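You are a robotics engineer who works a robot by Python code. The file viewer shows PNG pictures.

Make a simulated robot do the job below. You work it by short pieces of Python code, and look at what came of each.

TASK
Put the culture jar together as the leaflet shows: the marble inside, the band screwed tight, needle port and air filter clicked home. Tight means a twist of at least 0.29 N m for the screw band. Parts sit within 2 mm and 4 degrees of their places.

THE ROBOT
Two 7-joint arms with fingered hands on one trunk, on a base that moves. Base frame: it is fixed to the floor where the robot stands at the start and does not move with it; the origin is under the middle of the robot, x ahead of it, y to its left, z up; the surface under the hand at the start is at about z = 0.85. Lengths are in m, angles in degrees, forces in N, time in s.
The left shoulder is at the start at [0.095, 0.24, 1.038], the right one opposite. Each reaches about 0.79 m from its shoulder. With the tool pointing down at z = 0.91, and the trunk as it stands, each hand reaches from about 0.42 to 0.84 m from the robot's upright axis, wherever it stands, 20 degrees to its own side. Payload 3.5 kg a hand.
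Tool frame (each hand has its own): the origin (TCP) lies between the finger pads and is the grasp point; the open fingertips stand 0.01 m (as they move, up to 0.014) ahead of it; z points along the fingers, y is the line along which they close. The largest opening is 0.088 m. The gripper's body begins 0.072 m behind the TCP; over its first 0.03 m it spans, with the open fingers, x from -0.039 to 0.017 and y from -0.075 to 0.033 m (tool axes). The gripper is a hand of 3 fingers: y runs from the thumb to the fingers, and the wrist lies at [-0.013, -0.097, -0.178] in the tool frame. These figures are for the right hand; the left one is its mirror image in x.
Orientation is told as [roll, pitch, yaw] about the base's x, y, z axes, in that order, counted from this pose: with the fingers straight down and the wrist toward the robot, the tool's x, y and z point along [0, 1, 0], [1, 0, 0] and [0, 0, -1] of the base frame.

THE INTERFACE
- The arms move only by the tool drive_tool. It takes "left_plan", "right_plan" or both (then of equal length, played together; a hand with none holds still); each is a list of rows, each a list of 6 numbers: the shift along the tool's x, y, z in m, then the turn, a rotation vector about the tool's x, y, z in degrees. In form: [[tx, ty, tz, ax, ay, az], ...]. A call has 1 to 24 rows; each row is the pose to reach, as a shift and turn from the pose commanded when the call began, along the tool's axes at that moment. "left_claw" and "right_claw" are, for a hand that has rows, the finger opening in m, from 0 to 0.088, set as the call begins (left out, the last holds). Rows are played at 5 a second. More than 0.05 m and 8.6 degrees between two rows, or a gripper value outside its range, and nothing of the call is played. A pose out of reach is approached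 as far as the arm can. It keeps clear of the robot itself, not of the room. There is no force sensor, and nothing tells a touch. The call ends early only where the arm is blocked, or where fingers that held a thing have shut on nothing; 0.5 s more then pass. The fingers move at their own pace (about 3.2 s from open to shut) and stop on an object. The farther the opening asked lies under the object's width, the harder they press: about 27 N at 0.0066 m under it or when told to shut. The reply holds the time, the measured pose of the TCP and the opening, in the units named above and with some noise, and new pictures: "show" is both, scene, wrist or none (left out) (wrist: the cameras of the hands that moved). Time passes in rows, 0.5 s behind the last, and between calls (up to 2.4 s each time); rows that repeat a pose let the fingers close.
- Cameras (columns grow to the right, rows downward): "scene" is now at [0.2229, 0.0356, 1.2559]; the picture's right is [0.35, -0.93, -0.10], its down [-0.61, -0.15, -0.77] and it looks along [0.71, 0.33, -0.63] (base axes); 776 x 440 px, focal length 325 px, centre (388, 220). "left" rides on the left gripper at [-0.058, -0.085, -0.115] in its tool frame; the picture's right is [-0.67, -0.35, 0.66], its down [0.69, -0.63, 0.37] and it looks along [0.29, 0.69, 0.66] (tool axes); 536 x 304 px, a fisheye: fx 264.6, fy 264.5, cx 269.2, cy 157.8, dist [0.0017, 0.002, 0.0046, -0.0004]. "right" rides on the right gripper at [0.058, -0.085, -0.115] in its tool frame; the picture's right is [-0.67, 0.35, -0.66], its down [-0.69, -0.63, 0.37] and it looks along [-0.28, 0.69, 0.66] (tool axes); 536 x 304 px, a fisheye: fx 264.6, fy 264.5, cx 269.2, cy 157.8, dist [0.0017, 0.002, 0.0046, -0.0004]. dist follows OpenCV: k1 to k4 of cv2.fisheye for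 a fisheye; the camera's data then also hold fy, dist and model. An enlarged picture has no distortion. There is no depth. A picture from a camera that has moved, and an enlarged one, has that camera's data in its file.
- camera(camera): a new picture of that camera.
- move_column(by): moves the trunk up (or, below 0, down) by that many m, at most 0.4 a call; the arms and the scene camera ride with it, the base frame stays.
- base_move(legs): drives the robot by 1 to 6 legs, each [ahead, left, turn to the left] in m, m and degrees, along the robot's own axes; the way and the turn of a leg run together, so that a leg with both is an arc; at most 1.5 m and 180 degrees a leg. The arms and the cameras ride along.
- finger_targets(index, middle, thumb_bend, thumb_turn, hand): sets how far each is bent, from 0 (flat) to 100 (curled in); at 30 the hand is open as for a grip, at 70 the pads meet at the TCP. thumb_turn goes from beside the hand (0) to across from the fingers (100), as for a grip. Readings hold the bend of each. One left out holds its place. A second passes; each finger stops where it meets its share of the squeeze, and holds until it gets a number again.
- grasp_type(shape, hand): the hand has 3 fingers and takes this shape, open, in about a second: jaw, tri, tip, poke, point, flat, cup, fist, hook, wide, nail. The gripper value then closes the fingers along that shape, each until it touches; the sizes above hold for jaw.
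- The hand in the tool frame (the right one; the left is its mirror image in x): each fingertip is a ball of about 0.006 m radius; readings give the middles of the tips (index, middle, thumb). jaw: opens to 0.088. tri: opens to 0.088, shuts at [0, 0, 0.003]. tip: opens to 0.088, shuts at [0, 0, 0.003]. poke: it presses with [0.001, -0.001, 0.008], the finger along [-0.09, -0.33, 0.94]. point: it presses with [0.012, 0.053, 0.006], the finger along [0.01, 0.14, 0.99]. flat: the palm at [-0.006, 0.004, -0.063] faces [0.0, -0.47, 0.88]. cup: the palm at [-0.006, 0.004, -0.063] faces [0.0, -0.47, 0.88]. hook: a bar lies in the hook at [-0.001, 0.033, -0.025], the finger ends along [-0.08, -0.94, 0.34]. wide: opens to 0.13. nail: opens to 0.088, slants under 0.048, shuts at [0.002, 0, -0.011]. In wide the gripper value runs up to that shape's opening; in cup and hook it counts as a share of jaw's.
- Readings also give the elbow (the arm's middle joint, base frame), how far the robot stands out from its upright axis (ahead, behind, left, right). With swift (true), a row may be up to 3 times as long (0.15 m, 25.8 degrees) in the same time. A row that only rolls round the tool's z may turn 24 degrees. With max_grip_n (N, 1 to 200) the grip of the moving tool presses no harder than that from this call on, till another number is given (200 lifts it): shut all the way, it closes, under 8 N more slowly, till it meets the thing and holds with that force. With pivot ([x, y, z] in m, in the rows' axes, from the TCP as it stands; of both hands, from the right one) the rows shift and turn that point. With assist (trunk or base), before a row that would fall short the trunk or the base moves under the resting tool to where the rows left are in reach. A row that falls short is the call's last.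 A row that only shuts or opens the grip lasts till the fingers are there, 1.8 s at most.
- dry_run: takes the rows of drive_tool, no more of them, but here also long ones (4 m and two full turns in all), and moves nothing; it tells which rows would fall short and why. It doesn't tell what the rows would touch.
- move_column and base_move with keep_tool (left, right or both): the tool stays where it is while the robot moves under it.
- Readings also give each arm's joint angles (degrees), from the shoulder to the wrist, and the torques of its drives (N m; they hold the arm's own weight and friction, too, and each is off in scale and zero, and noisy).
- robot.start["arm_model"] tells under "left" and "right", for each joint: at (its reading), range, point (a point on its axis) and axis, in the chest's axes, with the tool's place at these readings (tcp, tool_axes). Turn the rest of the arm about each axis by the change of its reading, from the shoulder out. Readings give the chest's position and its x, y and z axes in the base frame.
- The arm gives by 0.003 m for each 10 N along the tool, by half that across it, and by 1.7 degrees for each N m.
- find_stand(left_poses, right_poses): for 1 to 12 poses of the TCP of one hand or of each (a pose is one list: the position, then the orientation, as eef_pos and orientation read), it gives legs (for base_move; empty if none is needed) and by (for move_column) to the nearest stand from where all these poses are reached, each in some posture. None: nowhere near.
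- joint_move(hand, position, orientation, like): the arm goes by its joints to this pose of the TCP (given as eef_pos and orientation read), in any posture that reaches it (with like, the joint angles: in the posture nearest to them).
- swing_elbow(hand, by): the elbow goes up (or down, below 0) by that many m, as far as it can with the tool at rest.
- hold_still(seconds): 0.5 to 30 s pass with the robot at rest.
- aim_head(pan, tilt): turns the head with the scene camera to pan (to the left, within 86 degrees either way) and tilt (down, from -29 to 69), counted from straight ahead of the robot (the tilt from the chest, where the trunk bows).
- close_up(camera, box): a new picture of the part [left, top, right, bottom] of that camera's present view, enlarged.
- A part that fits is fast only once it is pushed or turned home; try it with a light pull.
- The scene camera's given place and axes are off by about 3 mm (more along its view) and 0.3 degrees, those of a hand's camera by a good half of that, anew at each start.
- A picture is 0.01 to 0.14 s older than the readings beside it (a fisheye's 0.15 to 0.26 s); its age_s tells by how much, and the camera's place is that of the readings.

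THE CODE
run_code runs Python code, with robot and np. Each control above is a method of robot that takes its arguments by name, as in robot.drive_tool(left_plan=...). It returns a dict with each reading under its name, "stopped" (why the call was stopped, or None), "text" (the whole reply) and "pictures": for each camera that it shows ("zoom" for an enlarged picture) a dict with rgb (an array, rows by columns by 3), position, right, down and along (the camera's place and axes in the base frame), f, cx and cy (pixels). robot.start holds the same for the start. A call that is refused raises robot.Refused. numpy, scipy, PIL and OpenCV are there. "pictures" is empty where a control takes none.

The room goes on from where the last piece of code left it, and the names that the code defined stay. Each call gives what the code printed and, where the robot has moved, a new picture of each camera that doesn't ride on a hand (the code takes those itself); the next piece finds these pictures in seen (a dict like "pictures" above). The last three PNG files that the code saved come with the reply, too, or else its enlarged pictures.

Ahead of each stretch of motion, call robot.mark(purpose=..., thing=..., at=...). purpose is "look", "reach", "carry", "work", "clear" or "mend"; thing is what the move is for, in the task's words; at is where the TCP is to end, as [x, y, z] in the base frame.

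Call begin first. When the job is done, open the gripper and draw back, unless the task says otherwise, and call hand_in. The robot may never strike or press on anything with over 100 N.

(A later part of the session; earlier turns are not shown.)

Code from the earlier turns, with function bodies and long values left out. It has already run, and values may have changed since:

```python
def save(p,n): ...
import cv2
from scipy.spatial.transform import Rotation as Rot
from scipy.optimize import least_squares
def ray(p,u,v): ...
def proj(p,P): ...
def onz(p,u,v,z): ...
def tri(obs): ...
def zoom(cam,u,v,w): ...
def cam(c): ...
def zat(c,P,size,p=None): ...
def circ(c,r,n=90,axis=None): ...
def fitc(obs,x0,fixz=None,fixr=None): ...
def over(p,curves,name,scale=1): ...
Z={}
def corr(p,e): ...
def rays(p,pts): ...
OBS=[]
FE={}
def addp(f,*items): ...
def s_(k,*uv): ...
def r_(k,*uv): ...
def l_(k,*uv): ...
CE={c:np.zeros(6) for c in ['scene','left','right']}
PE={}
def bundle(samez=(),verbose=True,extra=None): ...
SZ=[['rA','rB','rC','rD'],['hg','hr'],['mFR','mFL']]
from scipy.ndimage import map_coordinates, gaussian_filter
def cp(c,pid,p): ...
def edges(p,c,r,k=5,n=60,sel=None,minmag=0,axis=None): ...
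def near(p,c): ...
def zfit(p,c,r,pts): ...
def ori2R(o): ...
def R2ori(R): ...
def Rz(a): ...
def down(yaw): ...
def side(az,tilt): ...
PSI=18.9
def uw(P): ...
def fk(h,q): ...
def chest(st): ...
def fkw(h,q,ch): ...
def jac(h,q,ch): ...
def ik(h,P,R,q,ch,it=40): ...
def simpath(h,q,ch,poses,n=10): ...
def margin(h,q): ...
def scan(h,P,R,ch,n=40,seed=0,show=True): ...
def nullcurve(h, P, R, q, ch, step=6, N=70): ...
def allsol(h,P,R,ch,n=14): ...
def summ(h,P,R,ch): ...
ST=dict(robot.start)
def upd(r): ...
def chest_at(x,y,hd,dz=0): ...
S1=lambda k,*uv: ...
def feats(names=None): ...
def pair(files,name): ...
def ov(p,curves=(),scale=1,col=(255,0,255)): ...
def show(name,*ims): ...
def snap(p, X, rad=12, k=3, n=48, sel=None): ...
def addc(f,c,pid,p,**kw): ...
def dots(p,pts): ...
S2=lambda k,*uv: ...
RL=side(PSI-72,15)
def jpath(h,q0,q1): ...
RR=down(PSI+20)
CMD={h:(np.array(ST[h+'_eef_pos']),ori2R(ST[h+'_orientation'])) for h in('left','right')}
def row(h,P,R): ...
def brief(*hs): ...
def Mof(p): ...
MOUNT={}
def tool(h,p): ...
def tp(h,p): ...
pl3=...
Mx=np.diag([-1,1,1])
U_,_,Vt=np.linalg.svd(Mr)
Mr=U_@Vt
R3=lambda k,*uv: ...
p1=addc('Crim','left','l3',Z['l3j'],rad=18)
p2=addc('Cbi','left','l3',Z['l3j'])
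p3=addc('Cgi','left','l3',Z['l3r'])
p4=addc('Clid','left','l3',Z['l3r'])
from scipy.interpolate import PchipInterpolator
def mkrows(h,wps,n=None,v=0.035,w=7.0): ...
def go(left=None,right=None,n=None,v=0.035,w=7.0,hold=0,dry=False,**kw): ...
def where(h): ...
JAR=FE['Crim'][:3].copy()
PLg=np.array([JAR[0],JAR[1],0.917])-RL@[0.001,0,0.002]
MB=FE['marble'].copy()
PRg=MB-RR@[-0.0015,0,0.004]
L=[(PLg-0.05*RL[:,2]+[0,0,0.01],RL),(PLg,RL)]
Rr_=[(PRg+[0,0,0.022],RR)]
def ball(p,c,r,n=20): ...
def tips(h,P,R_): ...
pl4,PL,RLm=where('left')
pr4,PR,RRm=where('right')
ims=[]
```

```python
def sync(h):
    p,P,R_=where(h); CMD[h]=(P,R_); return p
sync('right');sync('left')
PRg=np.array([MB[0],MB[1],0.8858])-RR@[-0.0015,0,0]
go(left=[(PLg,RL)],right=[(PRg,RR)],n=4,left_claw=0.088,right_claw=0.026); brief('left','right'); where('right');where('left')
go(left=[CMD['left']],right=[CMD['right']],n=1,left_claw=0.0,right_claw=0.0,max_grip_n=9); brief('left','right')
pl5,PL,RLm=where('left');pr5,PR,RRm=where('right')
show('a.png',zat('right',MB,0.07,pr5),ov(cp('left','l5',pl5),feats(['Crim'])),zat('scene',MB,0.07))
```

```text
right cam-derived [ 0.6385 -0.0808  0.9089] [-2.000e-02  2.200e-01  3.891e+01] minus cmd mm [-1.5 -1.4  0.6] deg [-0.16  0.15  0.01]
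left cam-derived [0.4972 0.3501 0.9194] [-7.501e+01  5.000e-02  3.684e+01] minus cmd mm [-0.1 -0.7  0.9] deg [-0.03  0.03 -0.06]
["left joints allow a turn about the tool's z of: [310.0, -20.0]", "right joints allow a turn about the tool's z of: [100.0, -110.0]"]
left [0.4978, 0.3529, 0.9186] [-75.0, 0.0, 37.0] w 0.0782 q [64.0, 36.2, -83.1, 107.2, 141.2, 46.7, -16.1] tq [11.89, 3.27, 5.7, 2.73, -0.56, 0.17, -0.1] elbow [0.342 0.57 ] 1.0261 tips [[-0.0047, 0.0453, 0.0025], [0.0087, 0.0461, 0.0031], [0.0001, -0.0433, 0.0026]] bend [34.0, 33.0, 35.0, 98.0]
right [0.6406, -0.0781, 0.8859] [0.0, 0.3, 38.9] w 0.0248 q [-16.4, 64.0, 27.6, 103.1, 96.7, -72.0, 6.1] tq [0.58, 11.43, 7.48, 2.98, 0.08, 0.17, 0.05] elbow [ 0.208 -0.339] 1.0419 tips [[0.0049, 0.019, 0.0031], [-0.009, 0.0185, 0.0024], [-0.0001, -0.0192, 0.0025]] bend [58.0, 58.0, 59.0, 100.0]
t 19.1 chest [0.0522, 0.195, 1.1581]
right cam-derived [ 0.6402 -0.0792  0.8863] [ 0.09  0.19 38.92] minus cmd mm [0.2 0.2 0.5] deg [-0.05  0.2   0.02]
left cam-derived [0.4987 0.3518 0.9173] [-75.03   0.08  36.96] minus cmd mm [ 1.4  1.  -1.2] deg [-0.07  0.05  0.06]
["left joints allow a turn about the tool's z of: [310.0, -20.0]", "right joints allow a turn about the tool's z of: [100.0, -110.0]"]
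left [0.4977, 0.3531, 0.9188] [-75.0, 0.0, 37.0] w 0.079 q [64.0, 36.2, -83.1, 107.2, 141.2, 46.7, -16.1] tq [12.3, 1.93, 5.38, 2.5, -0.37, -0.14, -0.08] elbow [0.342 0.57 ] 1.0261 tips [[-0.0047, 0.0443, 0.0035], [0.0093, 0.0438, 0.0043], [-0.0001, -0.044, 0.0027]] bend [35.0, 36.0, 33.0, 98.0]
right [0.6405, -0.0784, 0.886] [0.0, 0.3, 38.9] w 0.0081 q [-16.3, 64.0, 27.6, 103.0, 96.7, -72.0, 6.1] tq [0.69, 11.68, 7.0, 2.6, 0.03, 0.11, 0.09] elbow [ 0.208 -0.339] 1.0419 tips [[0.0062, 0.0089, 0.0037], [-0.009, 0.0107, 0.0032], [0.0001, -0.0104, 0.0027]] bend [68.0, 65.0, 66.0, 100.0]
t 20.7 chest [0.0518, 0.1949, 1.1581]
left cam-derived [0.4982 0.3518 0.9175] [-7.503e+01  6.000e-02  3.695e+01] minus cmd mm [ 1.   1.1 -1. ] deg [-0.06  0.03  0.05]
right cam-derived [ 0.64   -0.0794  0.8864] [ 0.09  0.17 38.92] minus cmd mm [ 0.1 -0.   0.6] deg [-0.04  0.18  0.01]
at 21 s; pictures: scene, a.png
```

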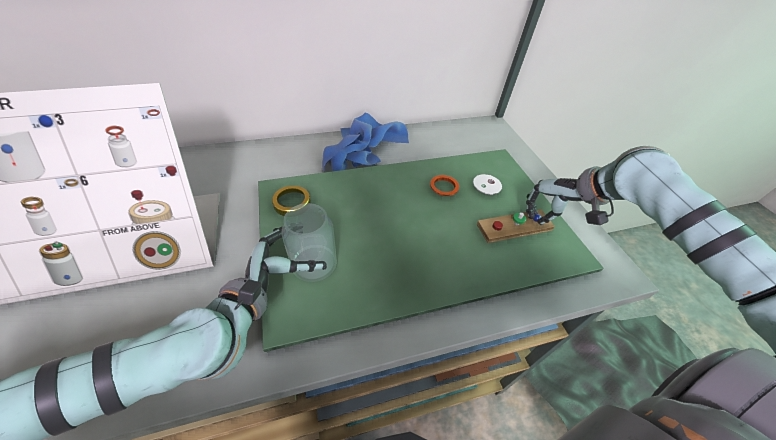

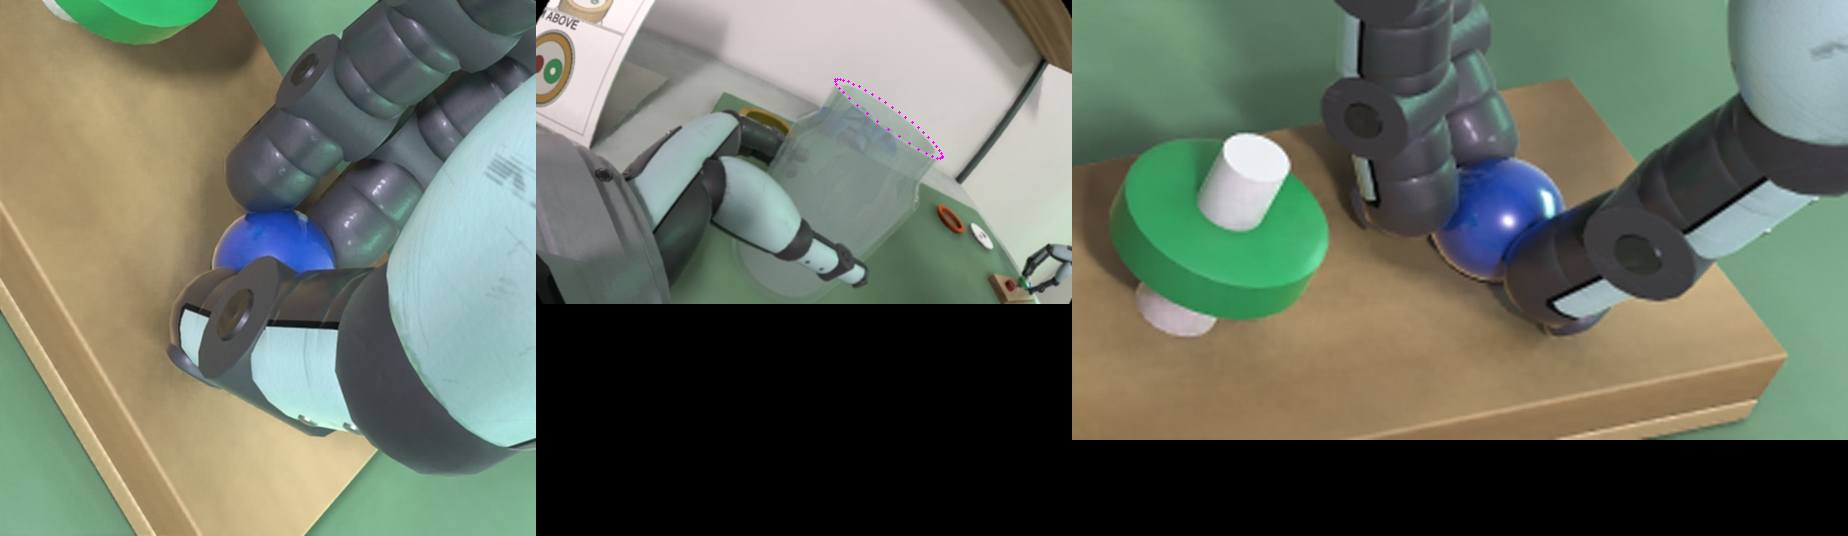

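```python
pl5,PL,RLm=where('left');pr5,PR,RRm=where('right')
def views(P,size,curves=lambda p:[],cams=('right','left','scene'),name='a.png',tag=None):
    ims=[];out={}
    for c in cams:
        try: z=zat(c,P,size)
        except Exception as ex: print(c,ex); continue
        if tag: Z[tag+c[0]]=z
        p=corr(z,CE[c]); out[c]=p; ims.append(ov(p,curves(p)))
    show(name,*ims); return out
V=views(MB,0.05,lambda p:[ball(p,t,.006) for t in tips('right',PR,RRm)]+[ball(p,MB,.0078)])
print(tips('right',PR,RRm)-MB)
RJ=down(PSI+75)
path=[(PRg+[0,0,0.05],RR),(np.array([0.60,0.06,1.02]),down(PSI+40)),(JAR+[0.01,-0.03,0.05],down(PSI+70)),(JAR+[0,0,0.022],RJ)]
_=go(right=path,dry=True)
```

```text
left cam-derived [0.4982 0.3518 0.9175] [-7.503e+01  6.000e-02  3.695e+01] minus cmd mm [ 1.   1.1 -1. ] deg [-0.06  0.03  0.05]
right cam-derived [ 0.64   -0.0794  0.8864] [ 0.09  0.17 38.92] minus cmd mm [ 0.1 -0.   0.6] deg [-0.04  0.18  0.01]
[[ 0.00215006  0.01154065  0.00038599]
 [ 0.01310029  0.00084488  0.00085799]
 [-0.00903177 -0.00532854  0.00143347]]
21 rows every row is in reach
right fingertips at the last pose, as now bent (base frame): [[0.493, 0.359, 1.005], [0.508, 0.362, 1.005], [0.499, 0.34, 1.005]]
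at 21 s; pictures: scene, a.png
```

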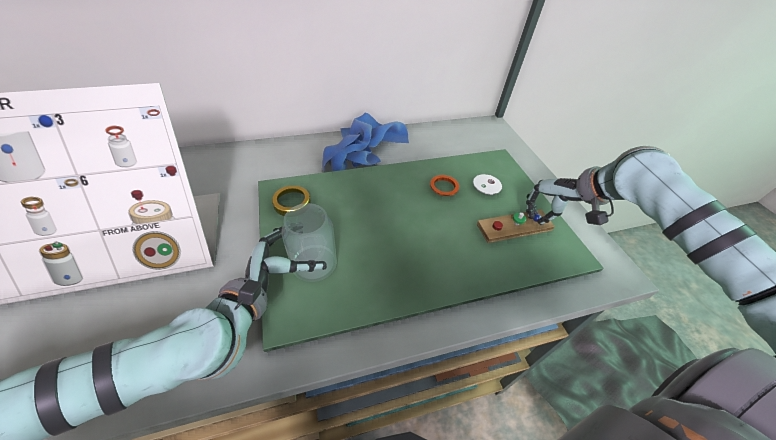

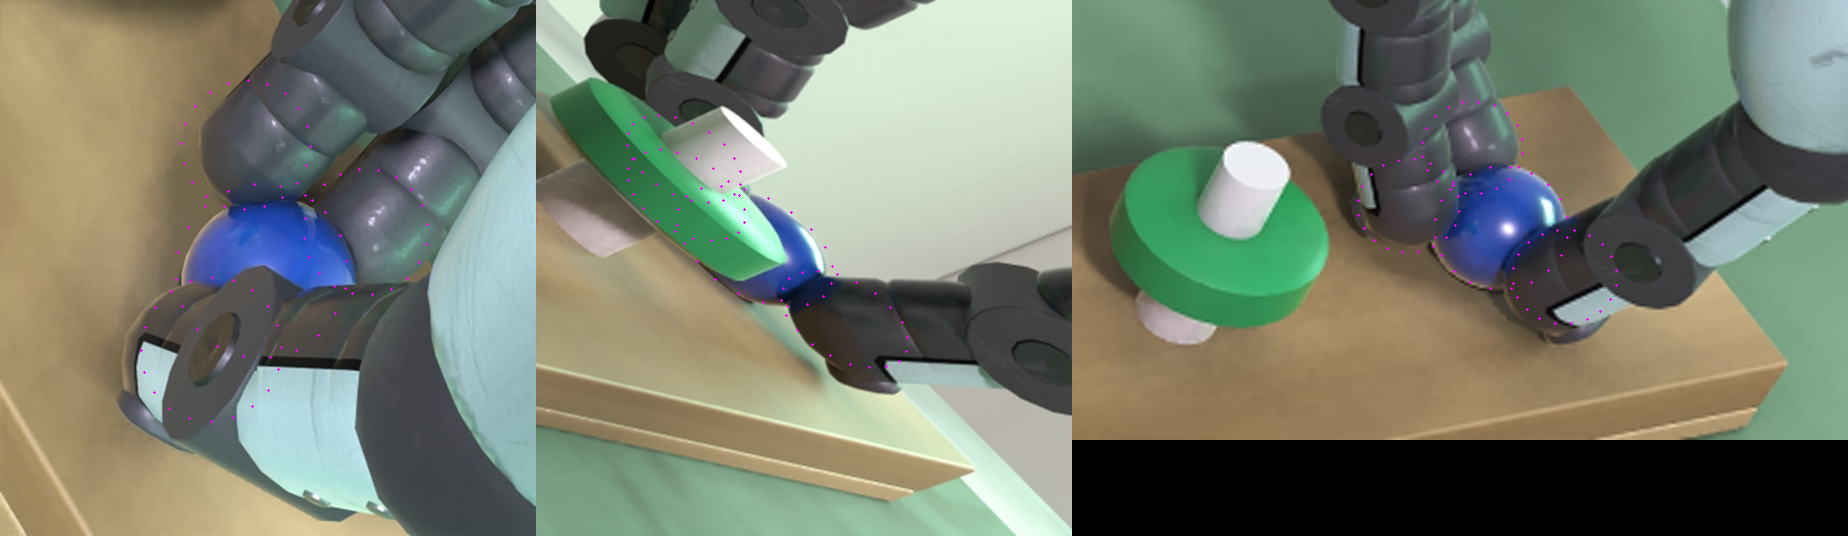

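```python
def blue(p):
    im=p['rgb'].astype(int); m=(im[...,2]>im[...,0]+60)&(im[...,2]>im[...,1]+40); u,v=proj(p,tool('right',p)[0])[0]
    yy,xx=np.nonzero(m); k=(xx-u)**2+(yy-v)**2<30**2
    return k.sum(),(xx[k].mean(),yy[k].mean()) if k.any() else None
b0=blue(cam('right'))
robot.mark(purpose='carry',thing='marble',at=(JAR-[0,0,0.008]).round(3).tolist())
go(right=[(PRg+[0,0,0.025],RR)],n=4); b1=blue(cam('right')); print(b0,b1,ST['right_width'])
if b1[0]>0.7*b0[0] and np.hypot(*(np.array(b0[1])-b1[1]))<3:
    path[0]=(PRg+[0,0.005,0.065],RR)
    go(right=path); brief('left','right')
    pl6,PL,RLm=where('left');pr6,PR,RRm=where('right')
    V=views(JAR+[0,0,.005],0.1,lambda p:[ball(p,t,.006) for t in tips('right',PR,RRm)]+feats(['Crim']),tag='6')
```

```text
STOPPED: stopped in row 4 (right hand): the held thing left the tool; the commanded pose is now the measured one
["right joints allow a turn about the tool's z of: [110.0, -100.0]", 'stopped in row 4 (right hand): the held thing left the tool; the commanded pose is now the measured one']
(np.int64(216), (np.float64(251.4537037037037), np.float64(208.15277777777777))) (np.int64(92), (np.float64(232.6086956521739), np.float64(218.54347826086956))) 0.0001
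at 23 s; pictures: scene
```

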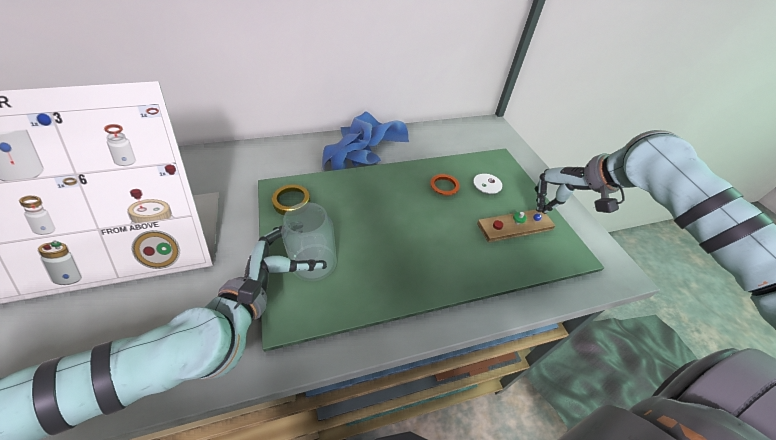

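```python
brief('right')
pl6,PL,RLm=where('left');pr6,PR,RRm=where('right')
V=views(MB+[0,0,.012],0.07,lambda p:[ball(p,t,.006) for t in tips('right',PR,RRm)]+[ball(p,MB,.0078)]+feats(['rB','rC']))
Z['l6r']=zat('left',FE['ftop']-[0,0,.02],0.15); show('b.png',ov(cp('left','l6',Z['l6r']),feats(),2))
```

```text
right [0.6418, -0.0777, 0.9108] [0.0, 0.2, 39.0] w 0.0001 q [-17.2, 66.3, 30.8, 104.2, 99.8, -74.7, 8.6] tq [1.44, 11.52, 7.2, 2.24, 0.03, 0.17, 0.06] elbow [ 0.208 -0.341] 1.0529 tips [[0.0049, 0.004, 0.0043], [-0.0091, 0.004, 0.0031], [-0.0001, -0.0053, 0.0031]] bend [67.0, 71.0, 70.0, 100.0]
t 22.0 chest [0.0526, 0.1953, 1.1566]
left cam-derived [0.4984 0.3518 0.9174] [-75.03   0.08  36.94] minus cmd mm [ 1.1  1.  -1. ] deg [-0.07  0.05  0.04]
right cam-derived [ 0.6405 -0.0785  0.9111] [ 0.14  0.14 38.9 ] minus cmd mm [-0.  -0.1 -0.1] deg [ 0.01  0.01 -0.01]
at 29 s; pictures: a.png, b.png
```

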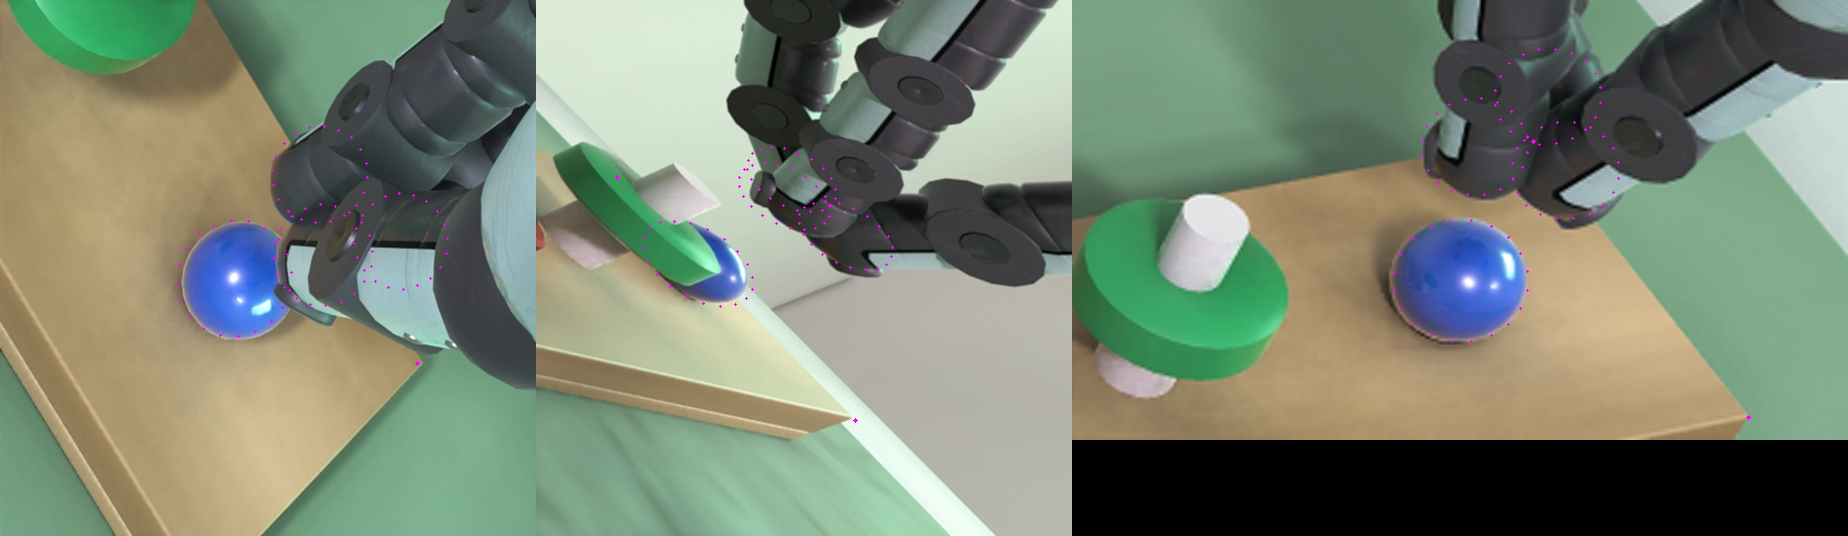

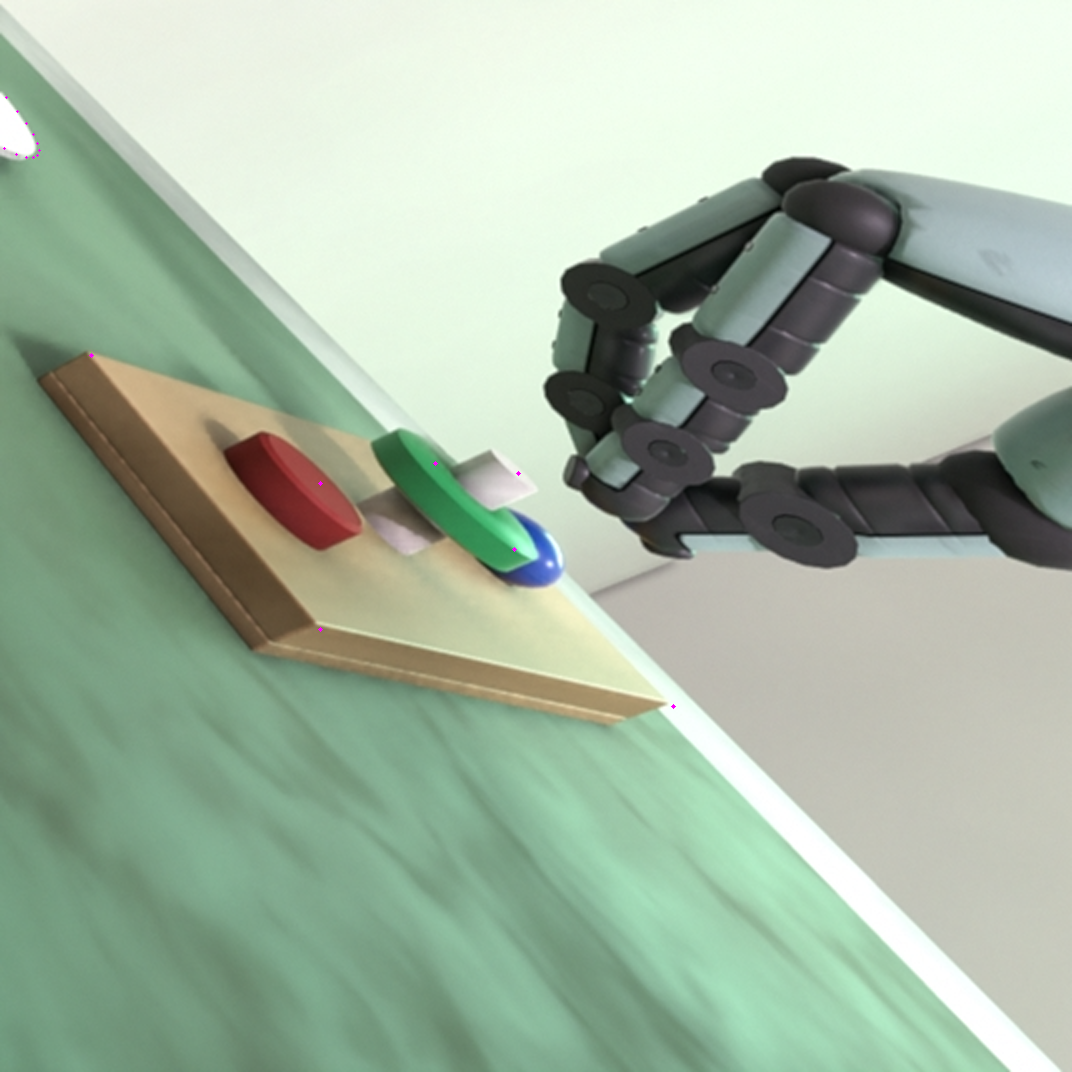

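```python
sync('right')
PRg=np.array([MB[0],MB[1],0.8839])-RR@[-0.0015,0,0]
robot.mark(purpose='mend',thing='marble',at=PRg.round(3).tolist())
def rows(h,poses,**kw):
    r=upd(robot.drive_tool(**{h+'_plan':[row(h,P,R_) for P,R_ in poses]},**kw))
    CMD[h]=tool(h,cam(h)) if r['stopped'] else (np.array(poses[-1][0],float),poses[-1][1]); return r
rows('right',[(PRg+[0,0,z],RR) for z in (.025,.022,.019,.015,.010,.005,.002,0)],right_claw=0.025); brief('right'); where('right')
rows('right',[CMD['right']],right_claw=0.0,max_grip_n=4); brief('right')
pr6,PR,RRm=where('right'); print(tips('right',PR,RRm)-MB)
V=views(MB,0.05,lambda p:[ball(p,t,.006) for t in tips('right',PR,RRm)]+[ball(p,MB,.0078)])
```

```text
right cam-derived [ 0.6404 -0.0785  0.9111] [ 0.14  0.14 38.9 ] minus cmd mm [-0.1 -0.1 -0.1] deg [ 0.01  0.01 -0.01]
right [0.6407, -0.0779, 0.8849] [0.2, 0.0, 38.9] w 0.0229 q [-16.1, 63.7, 27.9, 103.0, 96.8, -72.5, 6.1] tq [0.79, 10.91, 5.34, 2.36, 0.14, 0.03, 0.06] elbow [ 0.209 -0.338] 1.0392 tips [[0.0054, 0.018, 0.004], [-0.0102, 0.018, 0.0036], [-0.0002, -0.019, 0.0027]] bend [59.0, 59.0, 59.0, 100.0]
t 33.3 chest [0.0521, 0.1951, 1.1566]
right cam-derived [ 0.6395 -0.0795  0.8854] [ 0.07  0.11 38.91] minus cmd mm [-0.4 -0.1  1.5] deg [-0.01  0.13  0.01]
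right [0.6407, -0.0776, 0.8854] [0.2, 0.0, 38.9] w 0.0048 q [-16.1, 63.7, 27.9, 103.0, 96.8, -72.5, 6.1] tq [-0.14, 10.88, 5.6, 2.05, -0.06, -0.02, 0.08] elbow [ 0.209 -0.338] 1.0392 tips [[0.0045, 0.0091, 0.0036], [-0.0091, 0.0117, 0.0054], [0.0001, -0.0124, 0.0028]] bend [67.0, 65.0, 68.0, 100.0]
t 34.5 chest [0.0514, 0.1961, 1.1557]
right cam-derived [ 0.6404 -0.0784  0.8858] [ 0.04  0.11 38.9 ] minus cmd mm [0.4 0.9 1.9] deg [-0.04  0.11  0.  ]
[[ 3.73866560e-03  1.13112108e-02 -7.42122163e-05]
 [ 1.42990171e-02  2.35851644e-03 -1.88756252e-03]
 [-1.02289800e-02 -5.61368487e-03  7.64109253e-04]]
at 35 s; pictures: scene, a.png
```

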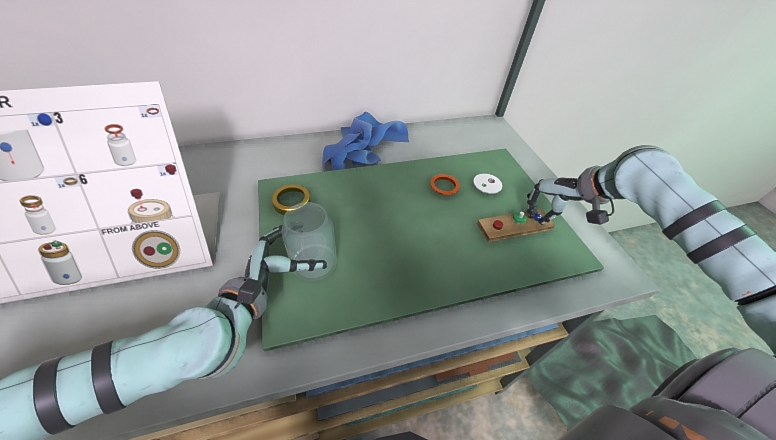

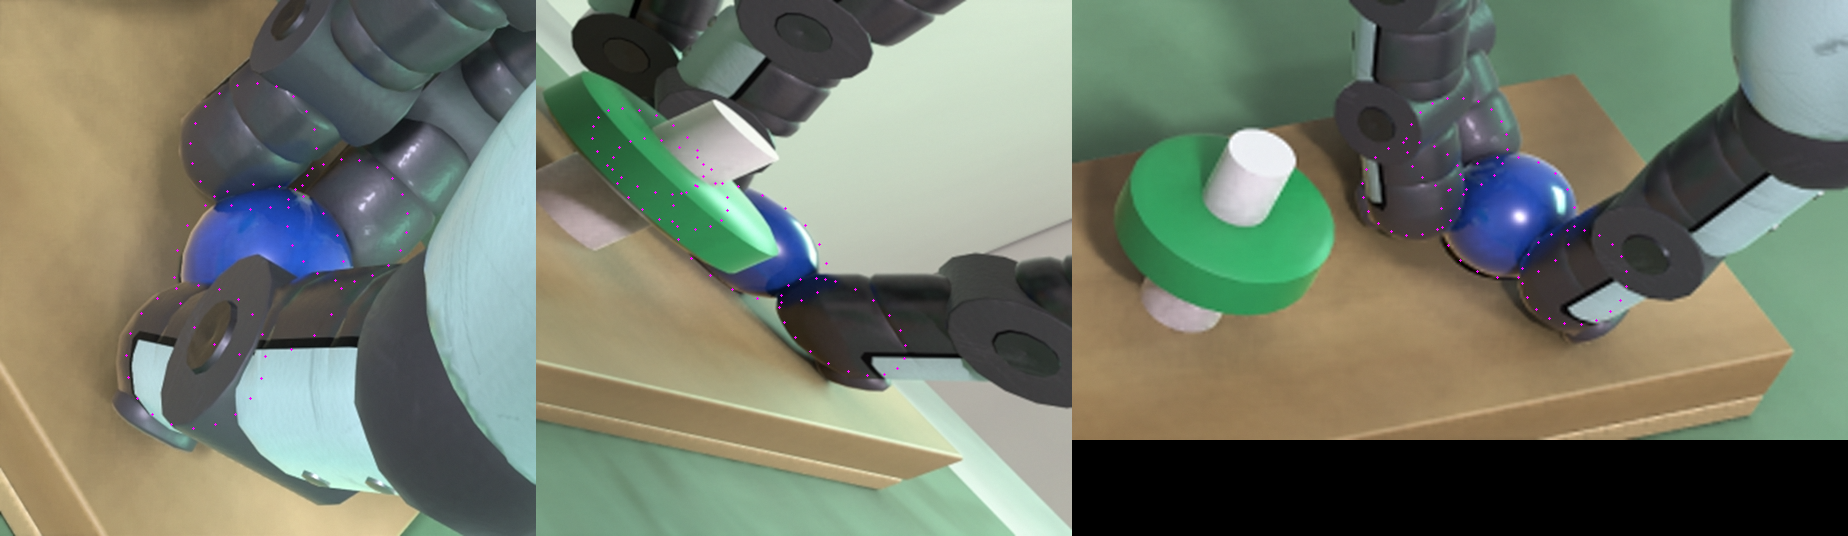

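```python
b0=blue(cam('right'))
robot.mark(purpose='carry',thing='marble',at=(JAR-[0,0,0.008]).round(3).tolist())
rows('right',[(PRg+[0,0,z],RR) for z in (.002,.005,.009,.013)]); b1=blue(cam('right')); print(b0,b1); brief('right')
pr6,PR,RRm=where('right')
M2=PR+RRm@[-.0015,0,.0035]
V=views(M2,0.05,lambda p:[ball(p,t,.006) for t in tips('right',PR,RRm)]+[ball(p,M2,.0078)])
```

```text
(np.int64(226), (np.float64(251.65929203539824), np.float64(207.6769911504425))) (np.int64(227), (np.float64(252.8502202643172), np.float64(207.40528634361235)))
right [0.6401, -0.0789, 0.8974] [0.2, 0.0, 38.9] w 0.0062 q [-17.0, 64.9, 29.3, 103.8, 98.1, -73.2, 7.2] tq [1.32, 11.71, 7.63, 2.25, 0.15, 0.1, -0.01] elbow [ 0.208 -0.336] 1.0434 tips [[0.0044, 0.0089, 0.0042], [-0.0102, 0.0107, 0.003], [0.0001, -0.0124, 0.0028]] bend [67.0, 65.0, 67.0, 100.0]
t 35.8 chest [0.0531, 0.1948, 1.1565]
right cam-derived [ 0.64   -0.0782  0.8966] [ 0.17  0.11 38.95] minus cmd mm [ 0.1  1.1 -0.3] deg [0.06 0.19 0.05]
at 36 s; pictures: scene, a.png
```

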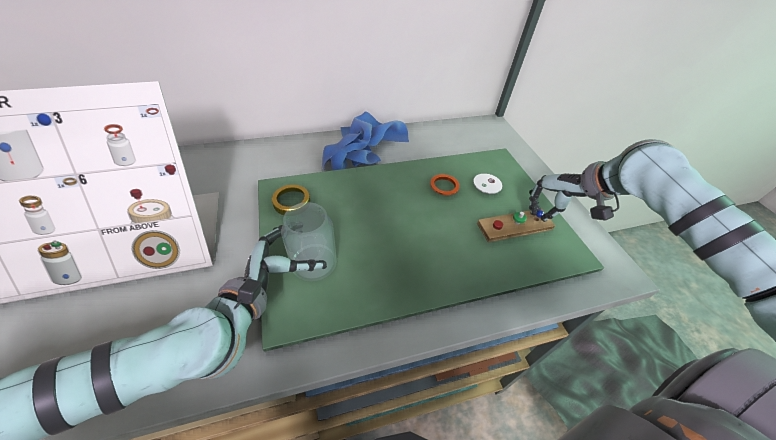

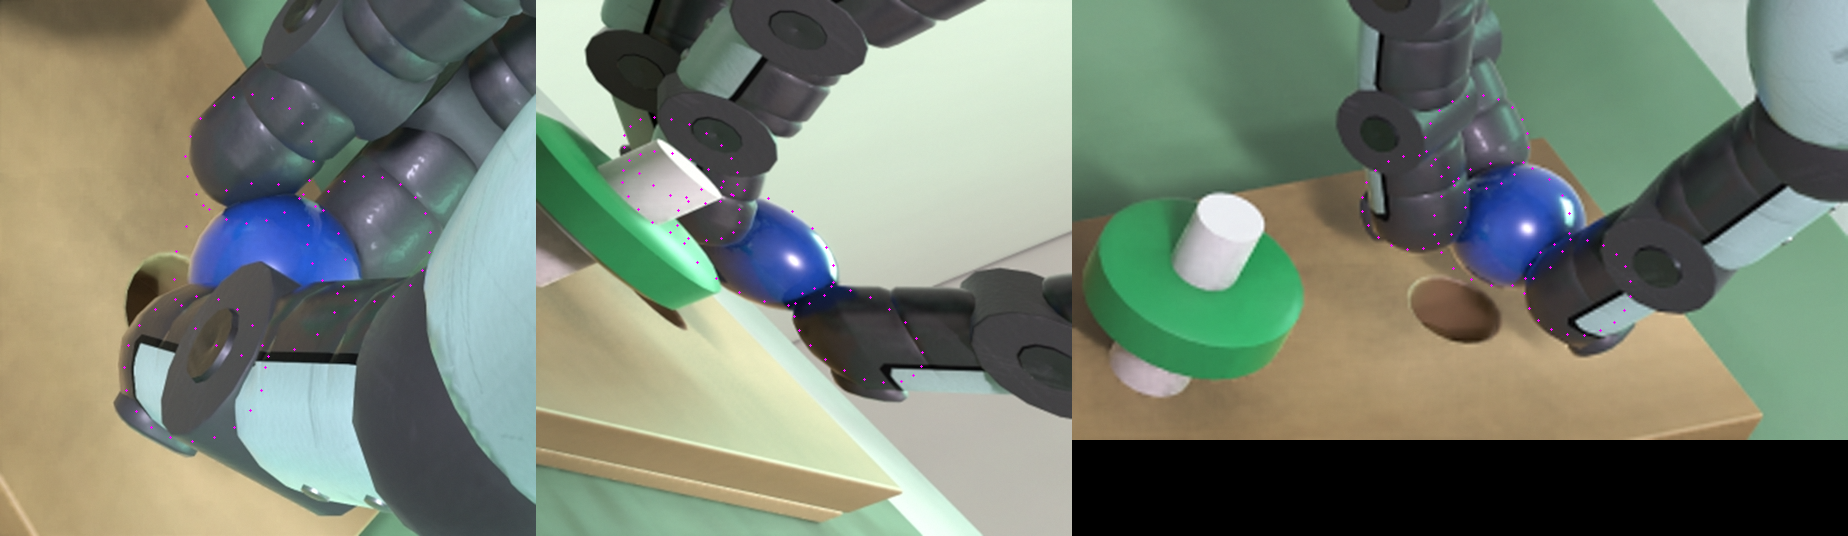

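```python
b2=blue(cam('right')); print(b1,b2)
if b2[0]>0.85*b1[0] and np.hypot(*(np.array(b2[1])-b1[1]))<1.0:
    path=[(PRg+[0,0.003,0.06],RR),(np.array([0.60,0.06,1.01]),down(PSI+40)),(JAR+[0.01,-0.035,0.04],down(PSI+70)),(JAR+[0,0,0.018],RJ)]
    go(right=path,n=20); brief('left','right')
    pl6,PL,RLm=where('left');pr6,PR,RRm=where('right'); print(blue(pr6))
    V=views(JAR+[0,0,.01],0.11,lambda p:[ball(p,t,.006) for t in tips('right',PR,RRm)]+feats(['Crim']),tag='6')
```

```text
(np.int64(227), (np.float64(252.8502202643172), np.float64(207.40528634361235))) (np.int64(235), (np.float64(253.0212765957447), np.float64(207.39148936170213)))
["right joints allow a turn about the tool's z of: [100.0, -80.0]"]
left [0.4979, 0.3533, 0.9187] [-75.0, -0.1, 37.1] w 0.0794 q [64.3, 36.3, -83.1, 107.7, 141.4, 47.3, -16.5] tq [11.5, 3.54, 5.06, 3.1, -0.37, -0.09, -0.15] elbow [0.343 0.569] 1.0301 tips [[-0.0059, 0.0453, 0.0039], [0.0097, 0.0437, 0.0044], [-0.0001, -0.044, 0.0027]] bend [34.0, 36.0, 33.0, 98.0]
right [0.497, 0.3483, 1.002] [0.0, 0.2, 93.8] w 0.0052 q [62.2, 53.0, -37.5, 113.1, 105.5, -88.5, 27.5] tq [9.82, 5.06, 7.34, 1.85, -0.07, 0.09, 0.07] elbow [ 0.48  -0.181] 1.0849 tips [[0.0055, 0.0082, 0.0038], [-0.0102, 0.0107, 0.003], [0.0001, -0.0124, 0.0028]] bend [67.0, 65.0, 68.0, 100.0]
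t 40.8 chest [0.0539, 0.1976, 1.156]
left cam-derived [0.4985 0.3521 0.9175] [-75.07   0.09  37.  ] minus cmd mm [ 1.2  1.3 -1. ] deg [-0.11  0.03  0.1 ]
right cam-derived [0.4972 0.3481 1.0027] [-0.    0.2  93.96] minus cmd mm [-1.1 -1.3 -0.8] deg [-0.2  -0.02  0.06]
(np.int64(250), (np.float64(251.824), np.float64(207.408)))
at 41 s; pictures: scene, a.png
```

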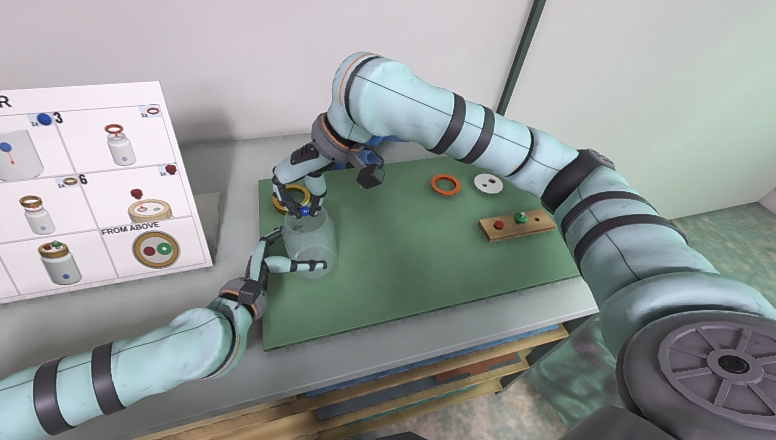

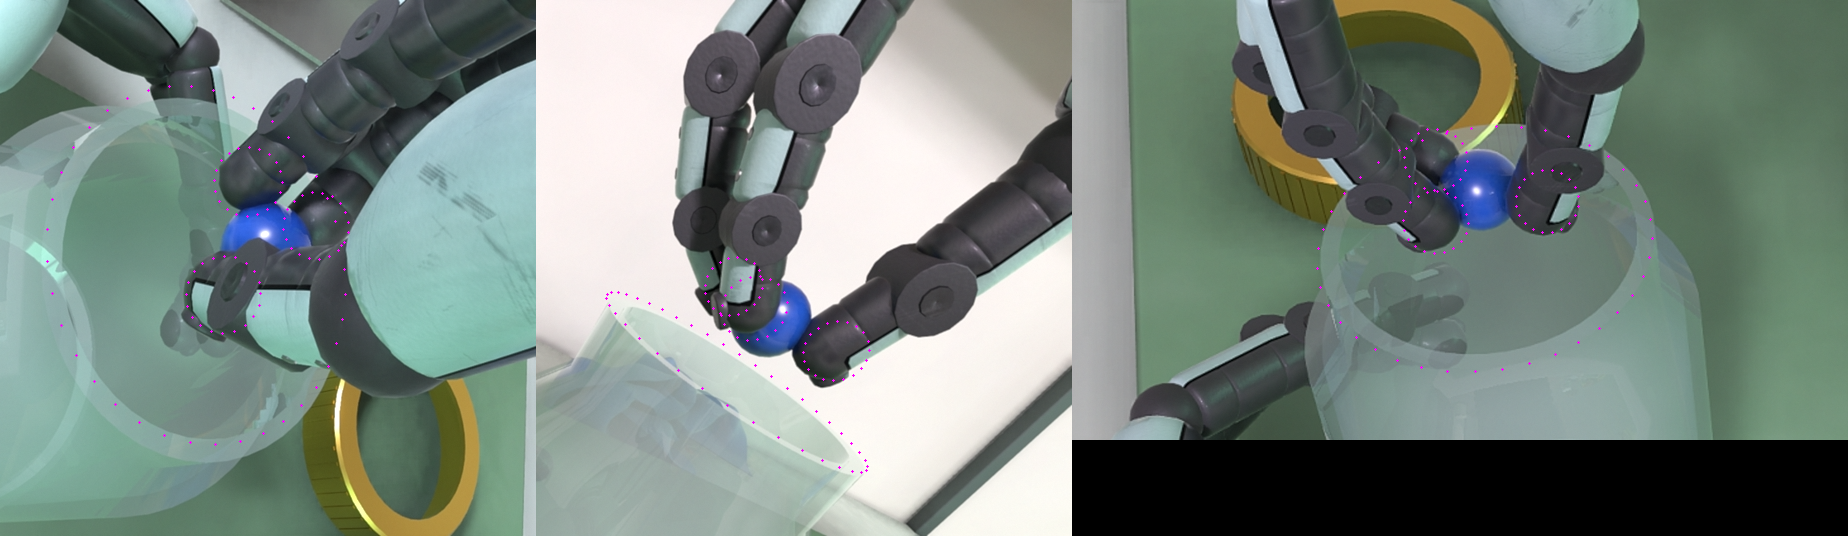

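```python
pl6,PL,RLm=where('left');pr6,PR,RRm=where('right')
V=views(JAR+[0,0,.005],0.11,tag='6')
Z['6rb']=zat('right',FE['Cbi'][:3],0.11); Z['6sr']=zoom('scene',495,207,135); Z['6lr']=zat('left',[.68,.0,.87],0.22)
FE['Crim2']=FE['Crim'].copy()
def ballfit(p,c,r,col='blue'):
    im=gaussian_filter(p['rgb'].astype(float),(1,1,0)); m=((im[...,2]-im[...,0]>35)&(im[...,2]-im[...,1]>25)).astype(np.uint8)
    cs,_=cv2.findContours(m,cv2.RETR_EXTERNAL,cv2.CHAIN_APPROX_NONE); q=max(cs,key=cv2.contourArea)[:,0].astype(float)
    d=rays(p,q); D=np.linalg.norm(np.array(c)-p['position']); a=np.arcsin(r/D)
    f=lambda x:(np.arccos(np.clip(d@ray(p,*x),-1,1))-a)*p['f']
    s=least_squares(f,q.mean(0),loss='cauchy',f_scale=1); return s.x
ims=[]
for c,pid,k,fs in [('right','r6','6r',['Crim2']),('left','l6','6l',['Crim2']),('scene','s6','6s',['Crim2']),('right','r6','6rb',['Cbi']),('scene','s6','6sr',['Cgi','Clid']),('left','l6','6lr',['Cgi'])]:
    pts=[]
    for f in fs: pts+=list(addc(f,c,pid,Z[k],rad=16))
    ims.append(dots(ov(cp(c,pid,Z[k]),feats()),pts))
show('a.png',*ims[:3]);show('b.png',*ims[3:])
```

```text
left cam-derived [0.4985 0.3521 0.9175] [-75.07   0.09  37.  ] minus cmd mm [ 1.2  1.3 -1. ] deg [-0.11  0.03  0.1 ]
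right cam-derived [0.4972 0.3481 1.0027] [-0.    0.2  93.96] minus cmd mm [-1.1 -1.3 -0.8] deg [-0.2  -0.02  0.06]
Crim2 r6 34 (-5, 16)
Crim2 l6 40 (0, 6)
Crim2 s6 39 (3, -2)
Cbi r6 41 (-2, 12)
Cgi s6 48 (-1, -1)
Clid s6 46 (-1, -1)
Cgi l6 25 (-2, -1)
at 41 s; pictures: a.png, b.png
```

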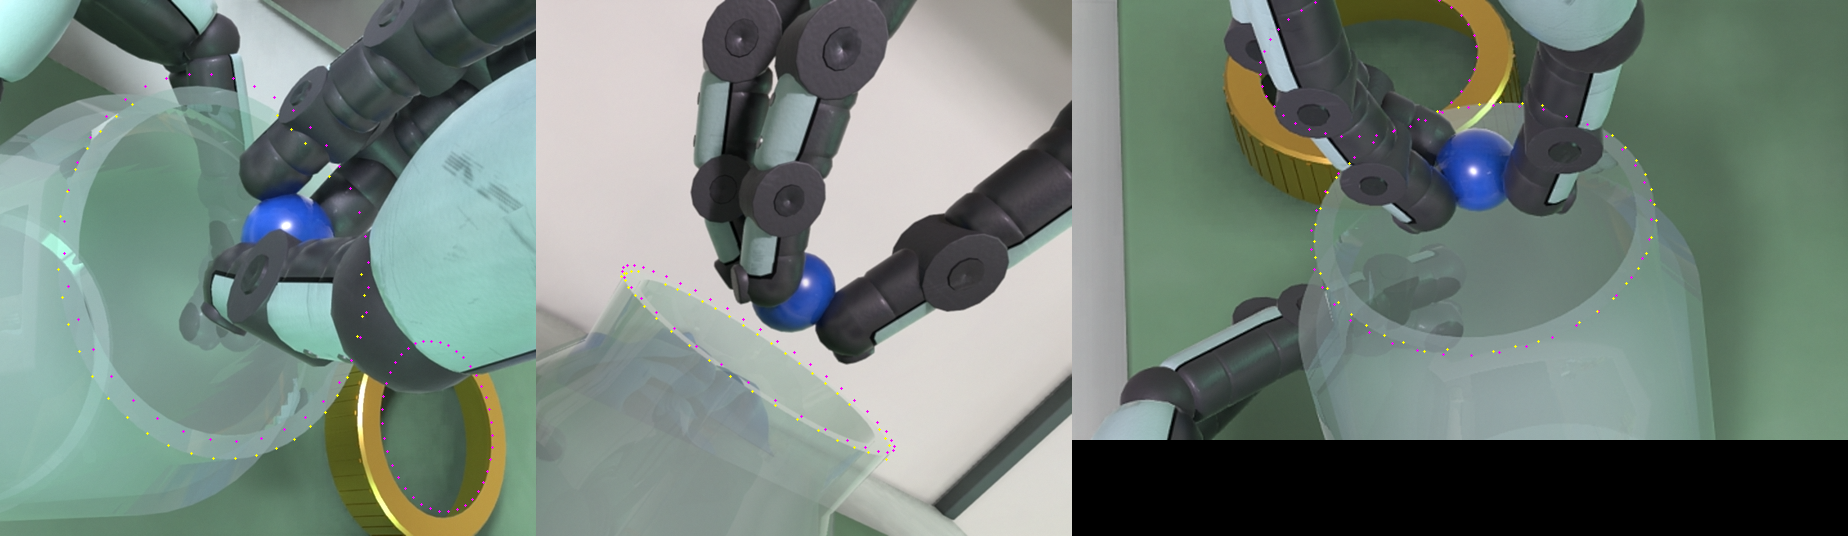

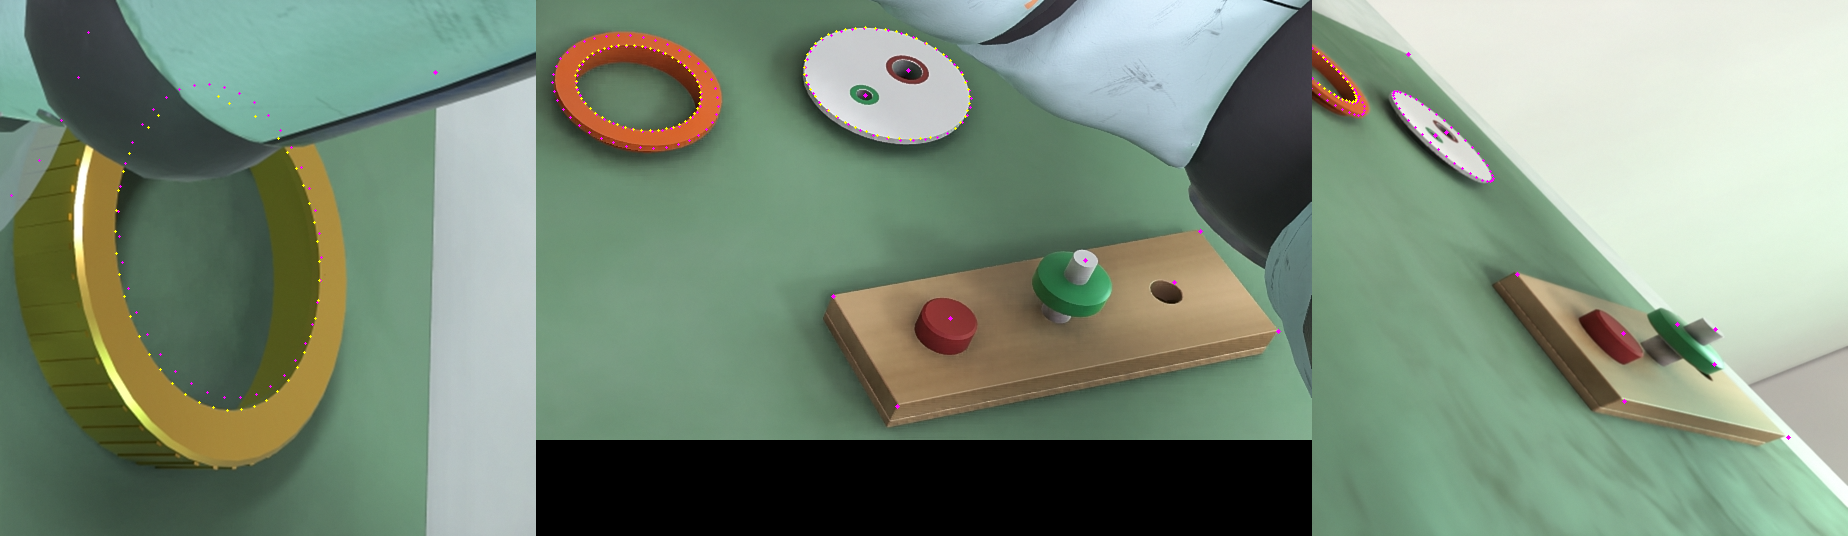

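```python
def filt(pid,f,fn):
    for i,o in enumerate(OBS):
        if o[1]==pid and o[3]==f: OBS[i]=(*o[:4],np.array([q for q in o[4] if fn(*q)]))
filt('r6','Cbi',lambda u,v:v>175); filt('r6','Crim2',lambda u,v:(u<170 or v>365)); filt('s6','Crim2',lambda u,v:v>200 or u>550)
M2=PR+RRm@[-.0025,0,.003]
for c,pid,k in [('right','r6','6r'),('left','l6','6l'),('scene','s6','6s')]:
    uv=ballfit(cp(c,pid,Z[k]),M2,.0078); print(uv); addp('mh',(c,pid,Z[k],tuple(uv)))
for c,pid,k in [('right','r4','r4m'),('left','l4','l4m'),('scene','s4','s4m')]:
    uv=ballfit(cp(c,pid,Z[k]),MB,.0078); print(uv,proj(cp(c,pid,Z[k]),MB))
    if c!='left': addp('marble',(c,pid,Z[k],tuple(uv)))
R4=lambda k,*uv:('right','r4',Z[k],uv)
addp('rA',R4('r4r',310.5,61));addp('rC',R4('r4r',417,458.5));addp('rD',R4('r4r',179.5,71));addp('hg',R4('r4r',509.5,146.5))
def size_prior(): return [(FE[f][3]-FE['Crim'][3])/0.0001 for f in FE if f.startswith('Crim')]
SZ2=SZ+[['Crim','Crim2']]
bundle(SZ2,extra=size_prior)
for k,v in PE.items(): print(k,(v[:3]*1000).round(1),np.degrees(v[3:]).round(2))
print(RRm.T@(FE['mh']-PR))
show('a.png',*[ov(cp(c,pid,Z[k]),feats(['Crim2'])+[ball(cp(c,pid,Z[k]),t,.006) for t in tips('right',PR,RRm)]+[ball(cp(c,pid,Z[k]),FE['mh'],.0078)]) for c,pid,k in [('right','r6','6r'),('left','l6','6l'),('scene','s6','6s')]])
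```

```text
[287.53024248 238.80177911]
[257.39129446 287.4038535 ]
[404.67842861 169.62049599]
[232.09407844 282.24570724] [[227.58966055 278.61497259]]
[229.67710783 283.80048498] [[160.8662865  259.51158829]]
[401.79877722 278.81069906] [[397.33665519 285.07707989]]
  big right r6 Crim2 2.0
  big left l6 Crim2 5.4
  big scene s6 mh 3.7
cost 63.54323727288472
scene [-3.3 -0.4  3.1] [ 0.02 -0.02 -0.15]
left [-0.4 -0.4 -3.2] [ 0.13  0.09 -0.12]
right [ 2.9 -1.1  2.9] [-0.04  0.07  0.13]
Cbi [0.6413 0.4242 0.8816 0.0278]
Cgi [0.7306 0.1017 0.873  0.0243]
Clid [0.7468 0.0023 0.8725 0.0324]
Crim [0.4993 0.3491 0.9852 0.0324]
Crim2 [0.4999 0.3482 0.9847 0.0324]
ftop [ 0.6273 -0.0381  0.9046]
hg [0.7377 0.0124 0.873 ]
hr [ 0.7549 -0.0071  0.8729]
mFL [0.6999 0.5132 0.8636]
mFR [ 0.9011 -0.0701  0.8636]
marble [ 0.6415 -0.0808  0.883 ]
mh [0.5008 0.3496 0.9996]
ptop [0.6124 0.0045 0.8858]
rA [0.6264 0.0403 0.8765]
rB [ 0.6747 -0.1014  0.8765]
rC [ 0.6282 -0.117   0.8765]
rD [0.5795 0.0247 0.8766]
l0 [-0.1 -0.5  0.2] [ 0.05 -0.03 -0.1 ]
r0 [-0.1  0.2 -0. ] [-0.08 -0.08  0.06]
s0 [-0.  -0.   0.1] [ 0.02 -0.   -0.01]
s1 [-0.  -0.1  0.1] [ 0.02 -0.02 -0.02]
r2 [-0.2 -0.1 -0.1] [-0.01 -0.02 -0.  ]
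s2 [ 0.1  0.  -0.2] [-0.    0.03 -0.  ]
l3 [-0.2  0.4  0.1] [-0.08 -0.02 -0.01]
r3 [ 0.8  0.  -0.5] [ 0.05  0.11 -0.05]
l6 [ 0.3  0.1 -0.5] [0.04 0.07 0.08]
r4 [-0.3 -0.1  0.6] [-0.   -0.    0.01]
r6 [ 0.2 -0.1  0.1] [ 0.04  0.01 -0.  ]
s4 [-0.1  0.1  0. ] [-0.03 -0.03  0.01]
s6 [-0.  -0.  -0.1] [-0.    0.02  0.02]
[-0.00371579  0.0012535   0.00305741]
at 41 s; pictures: a.png
```

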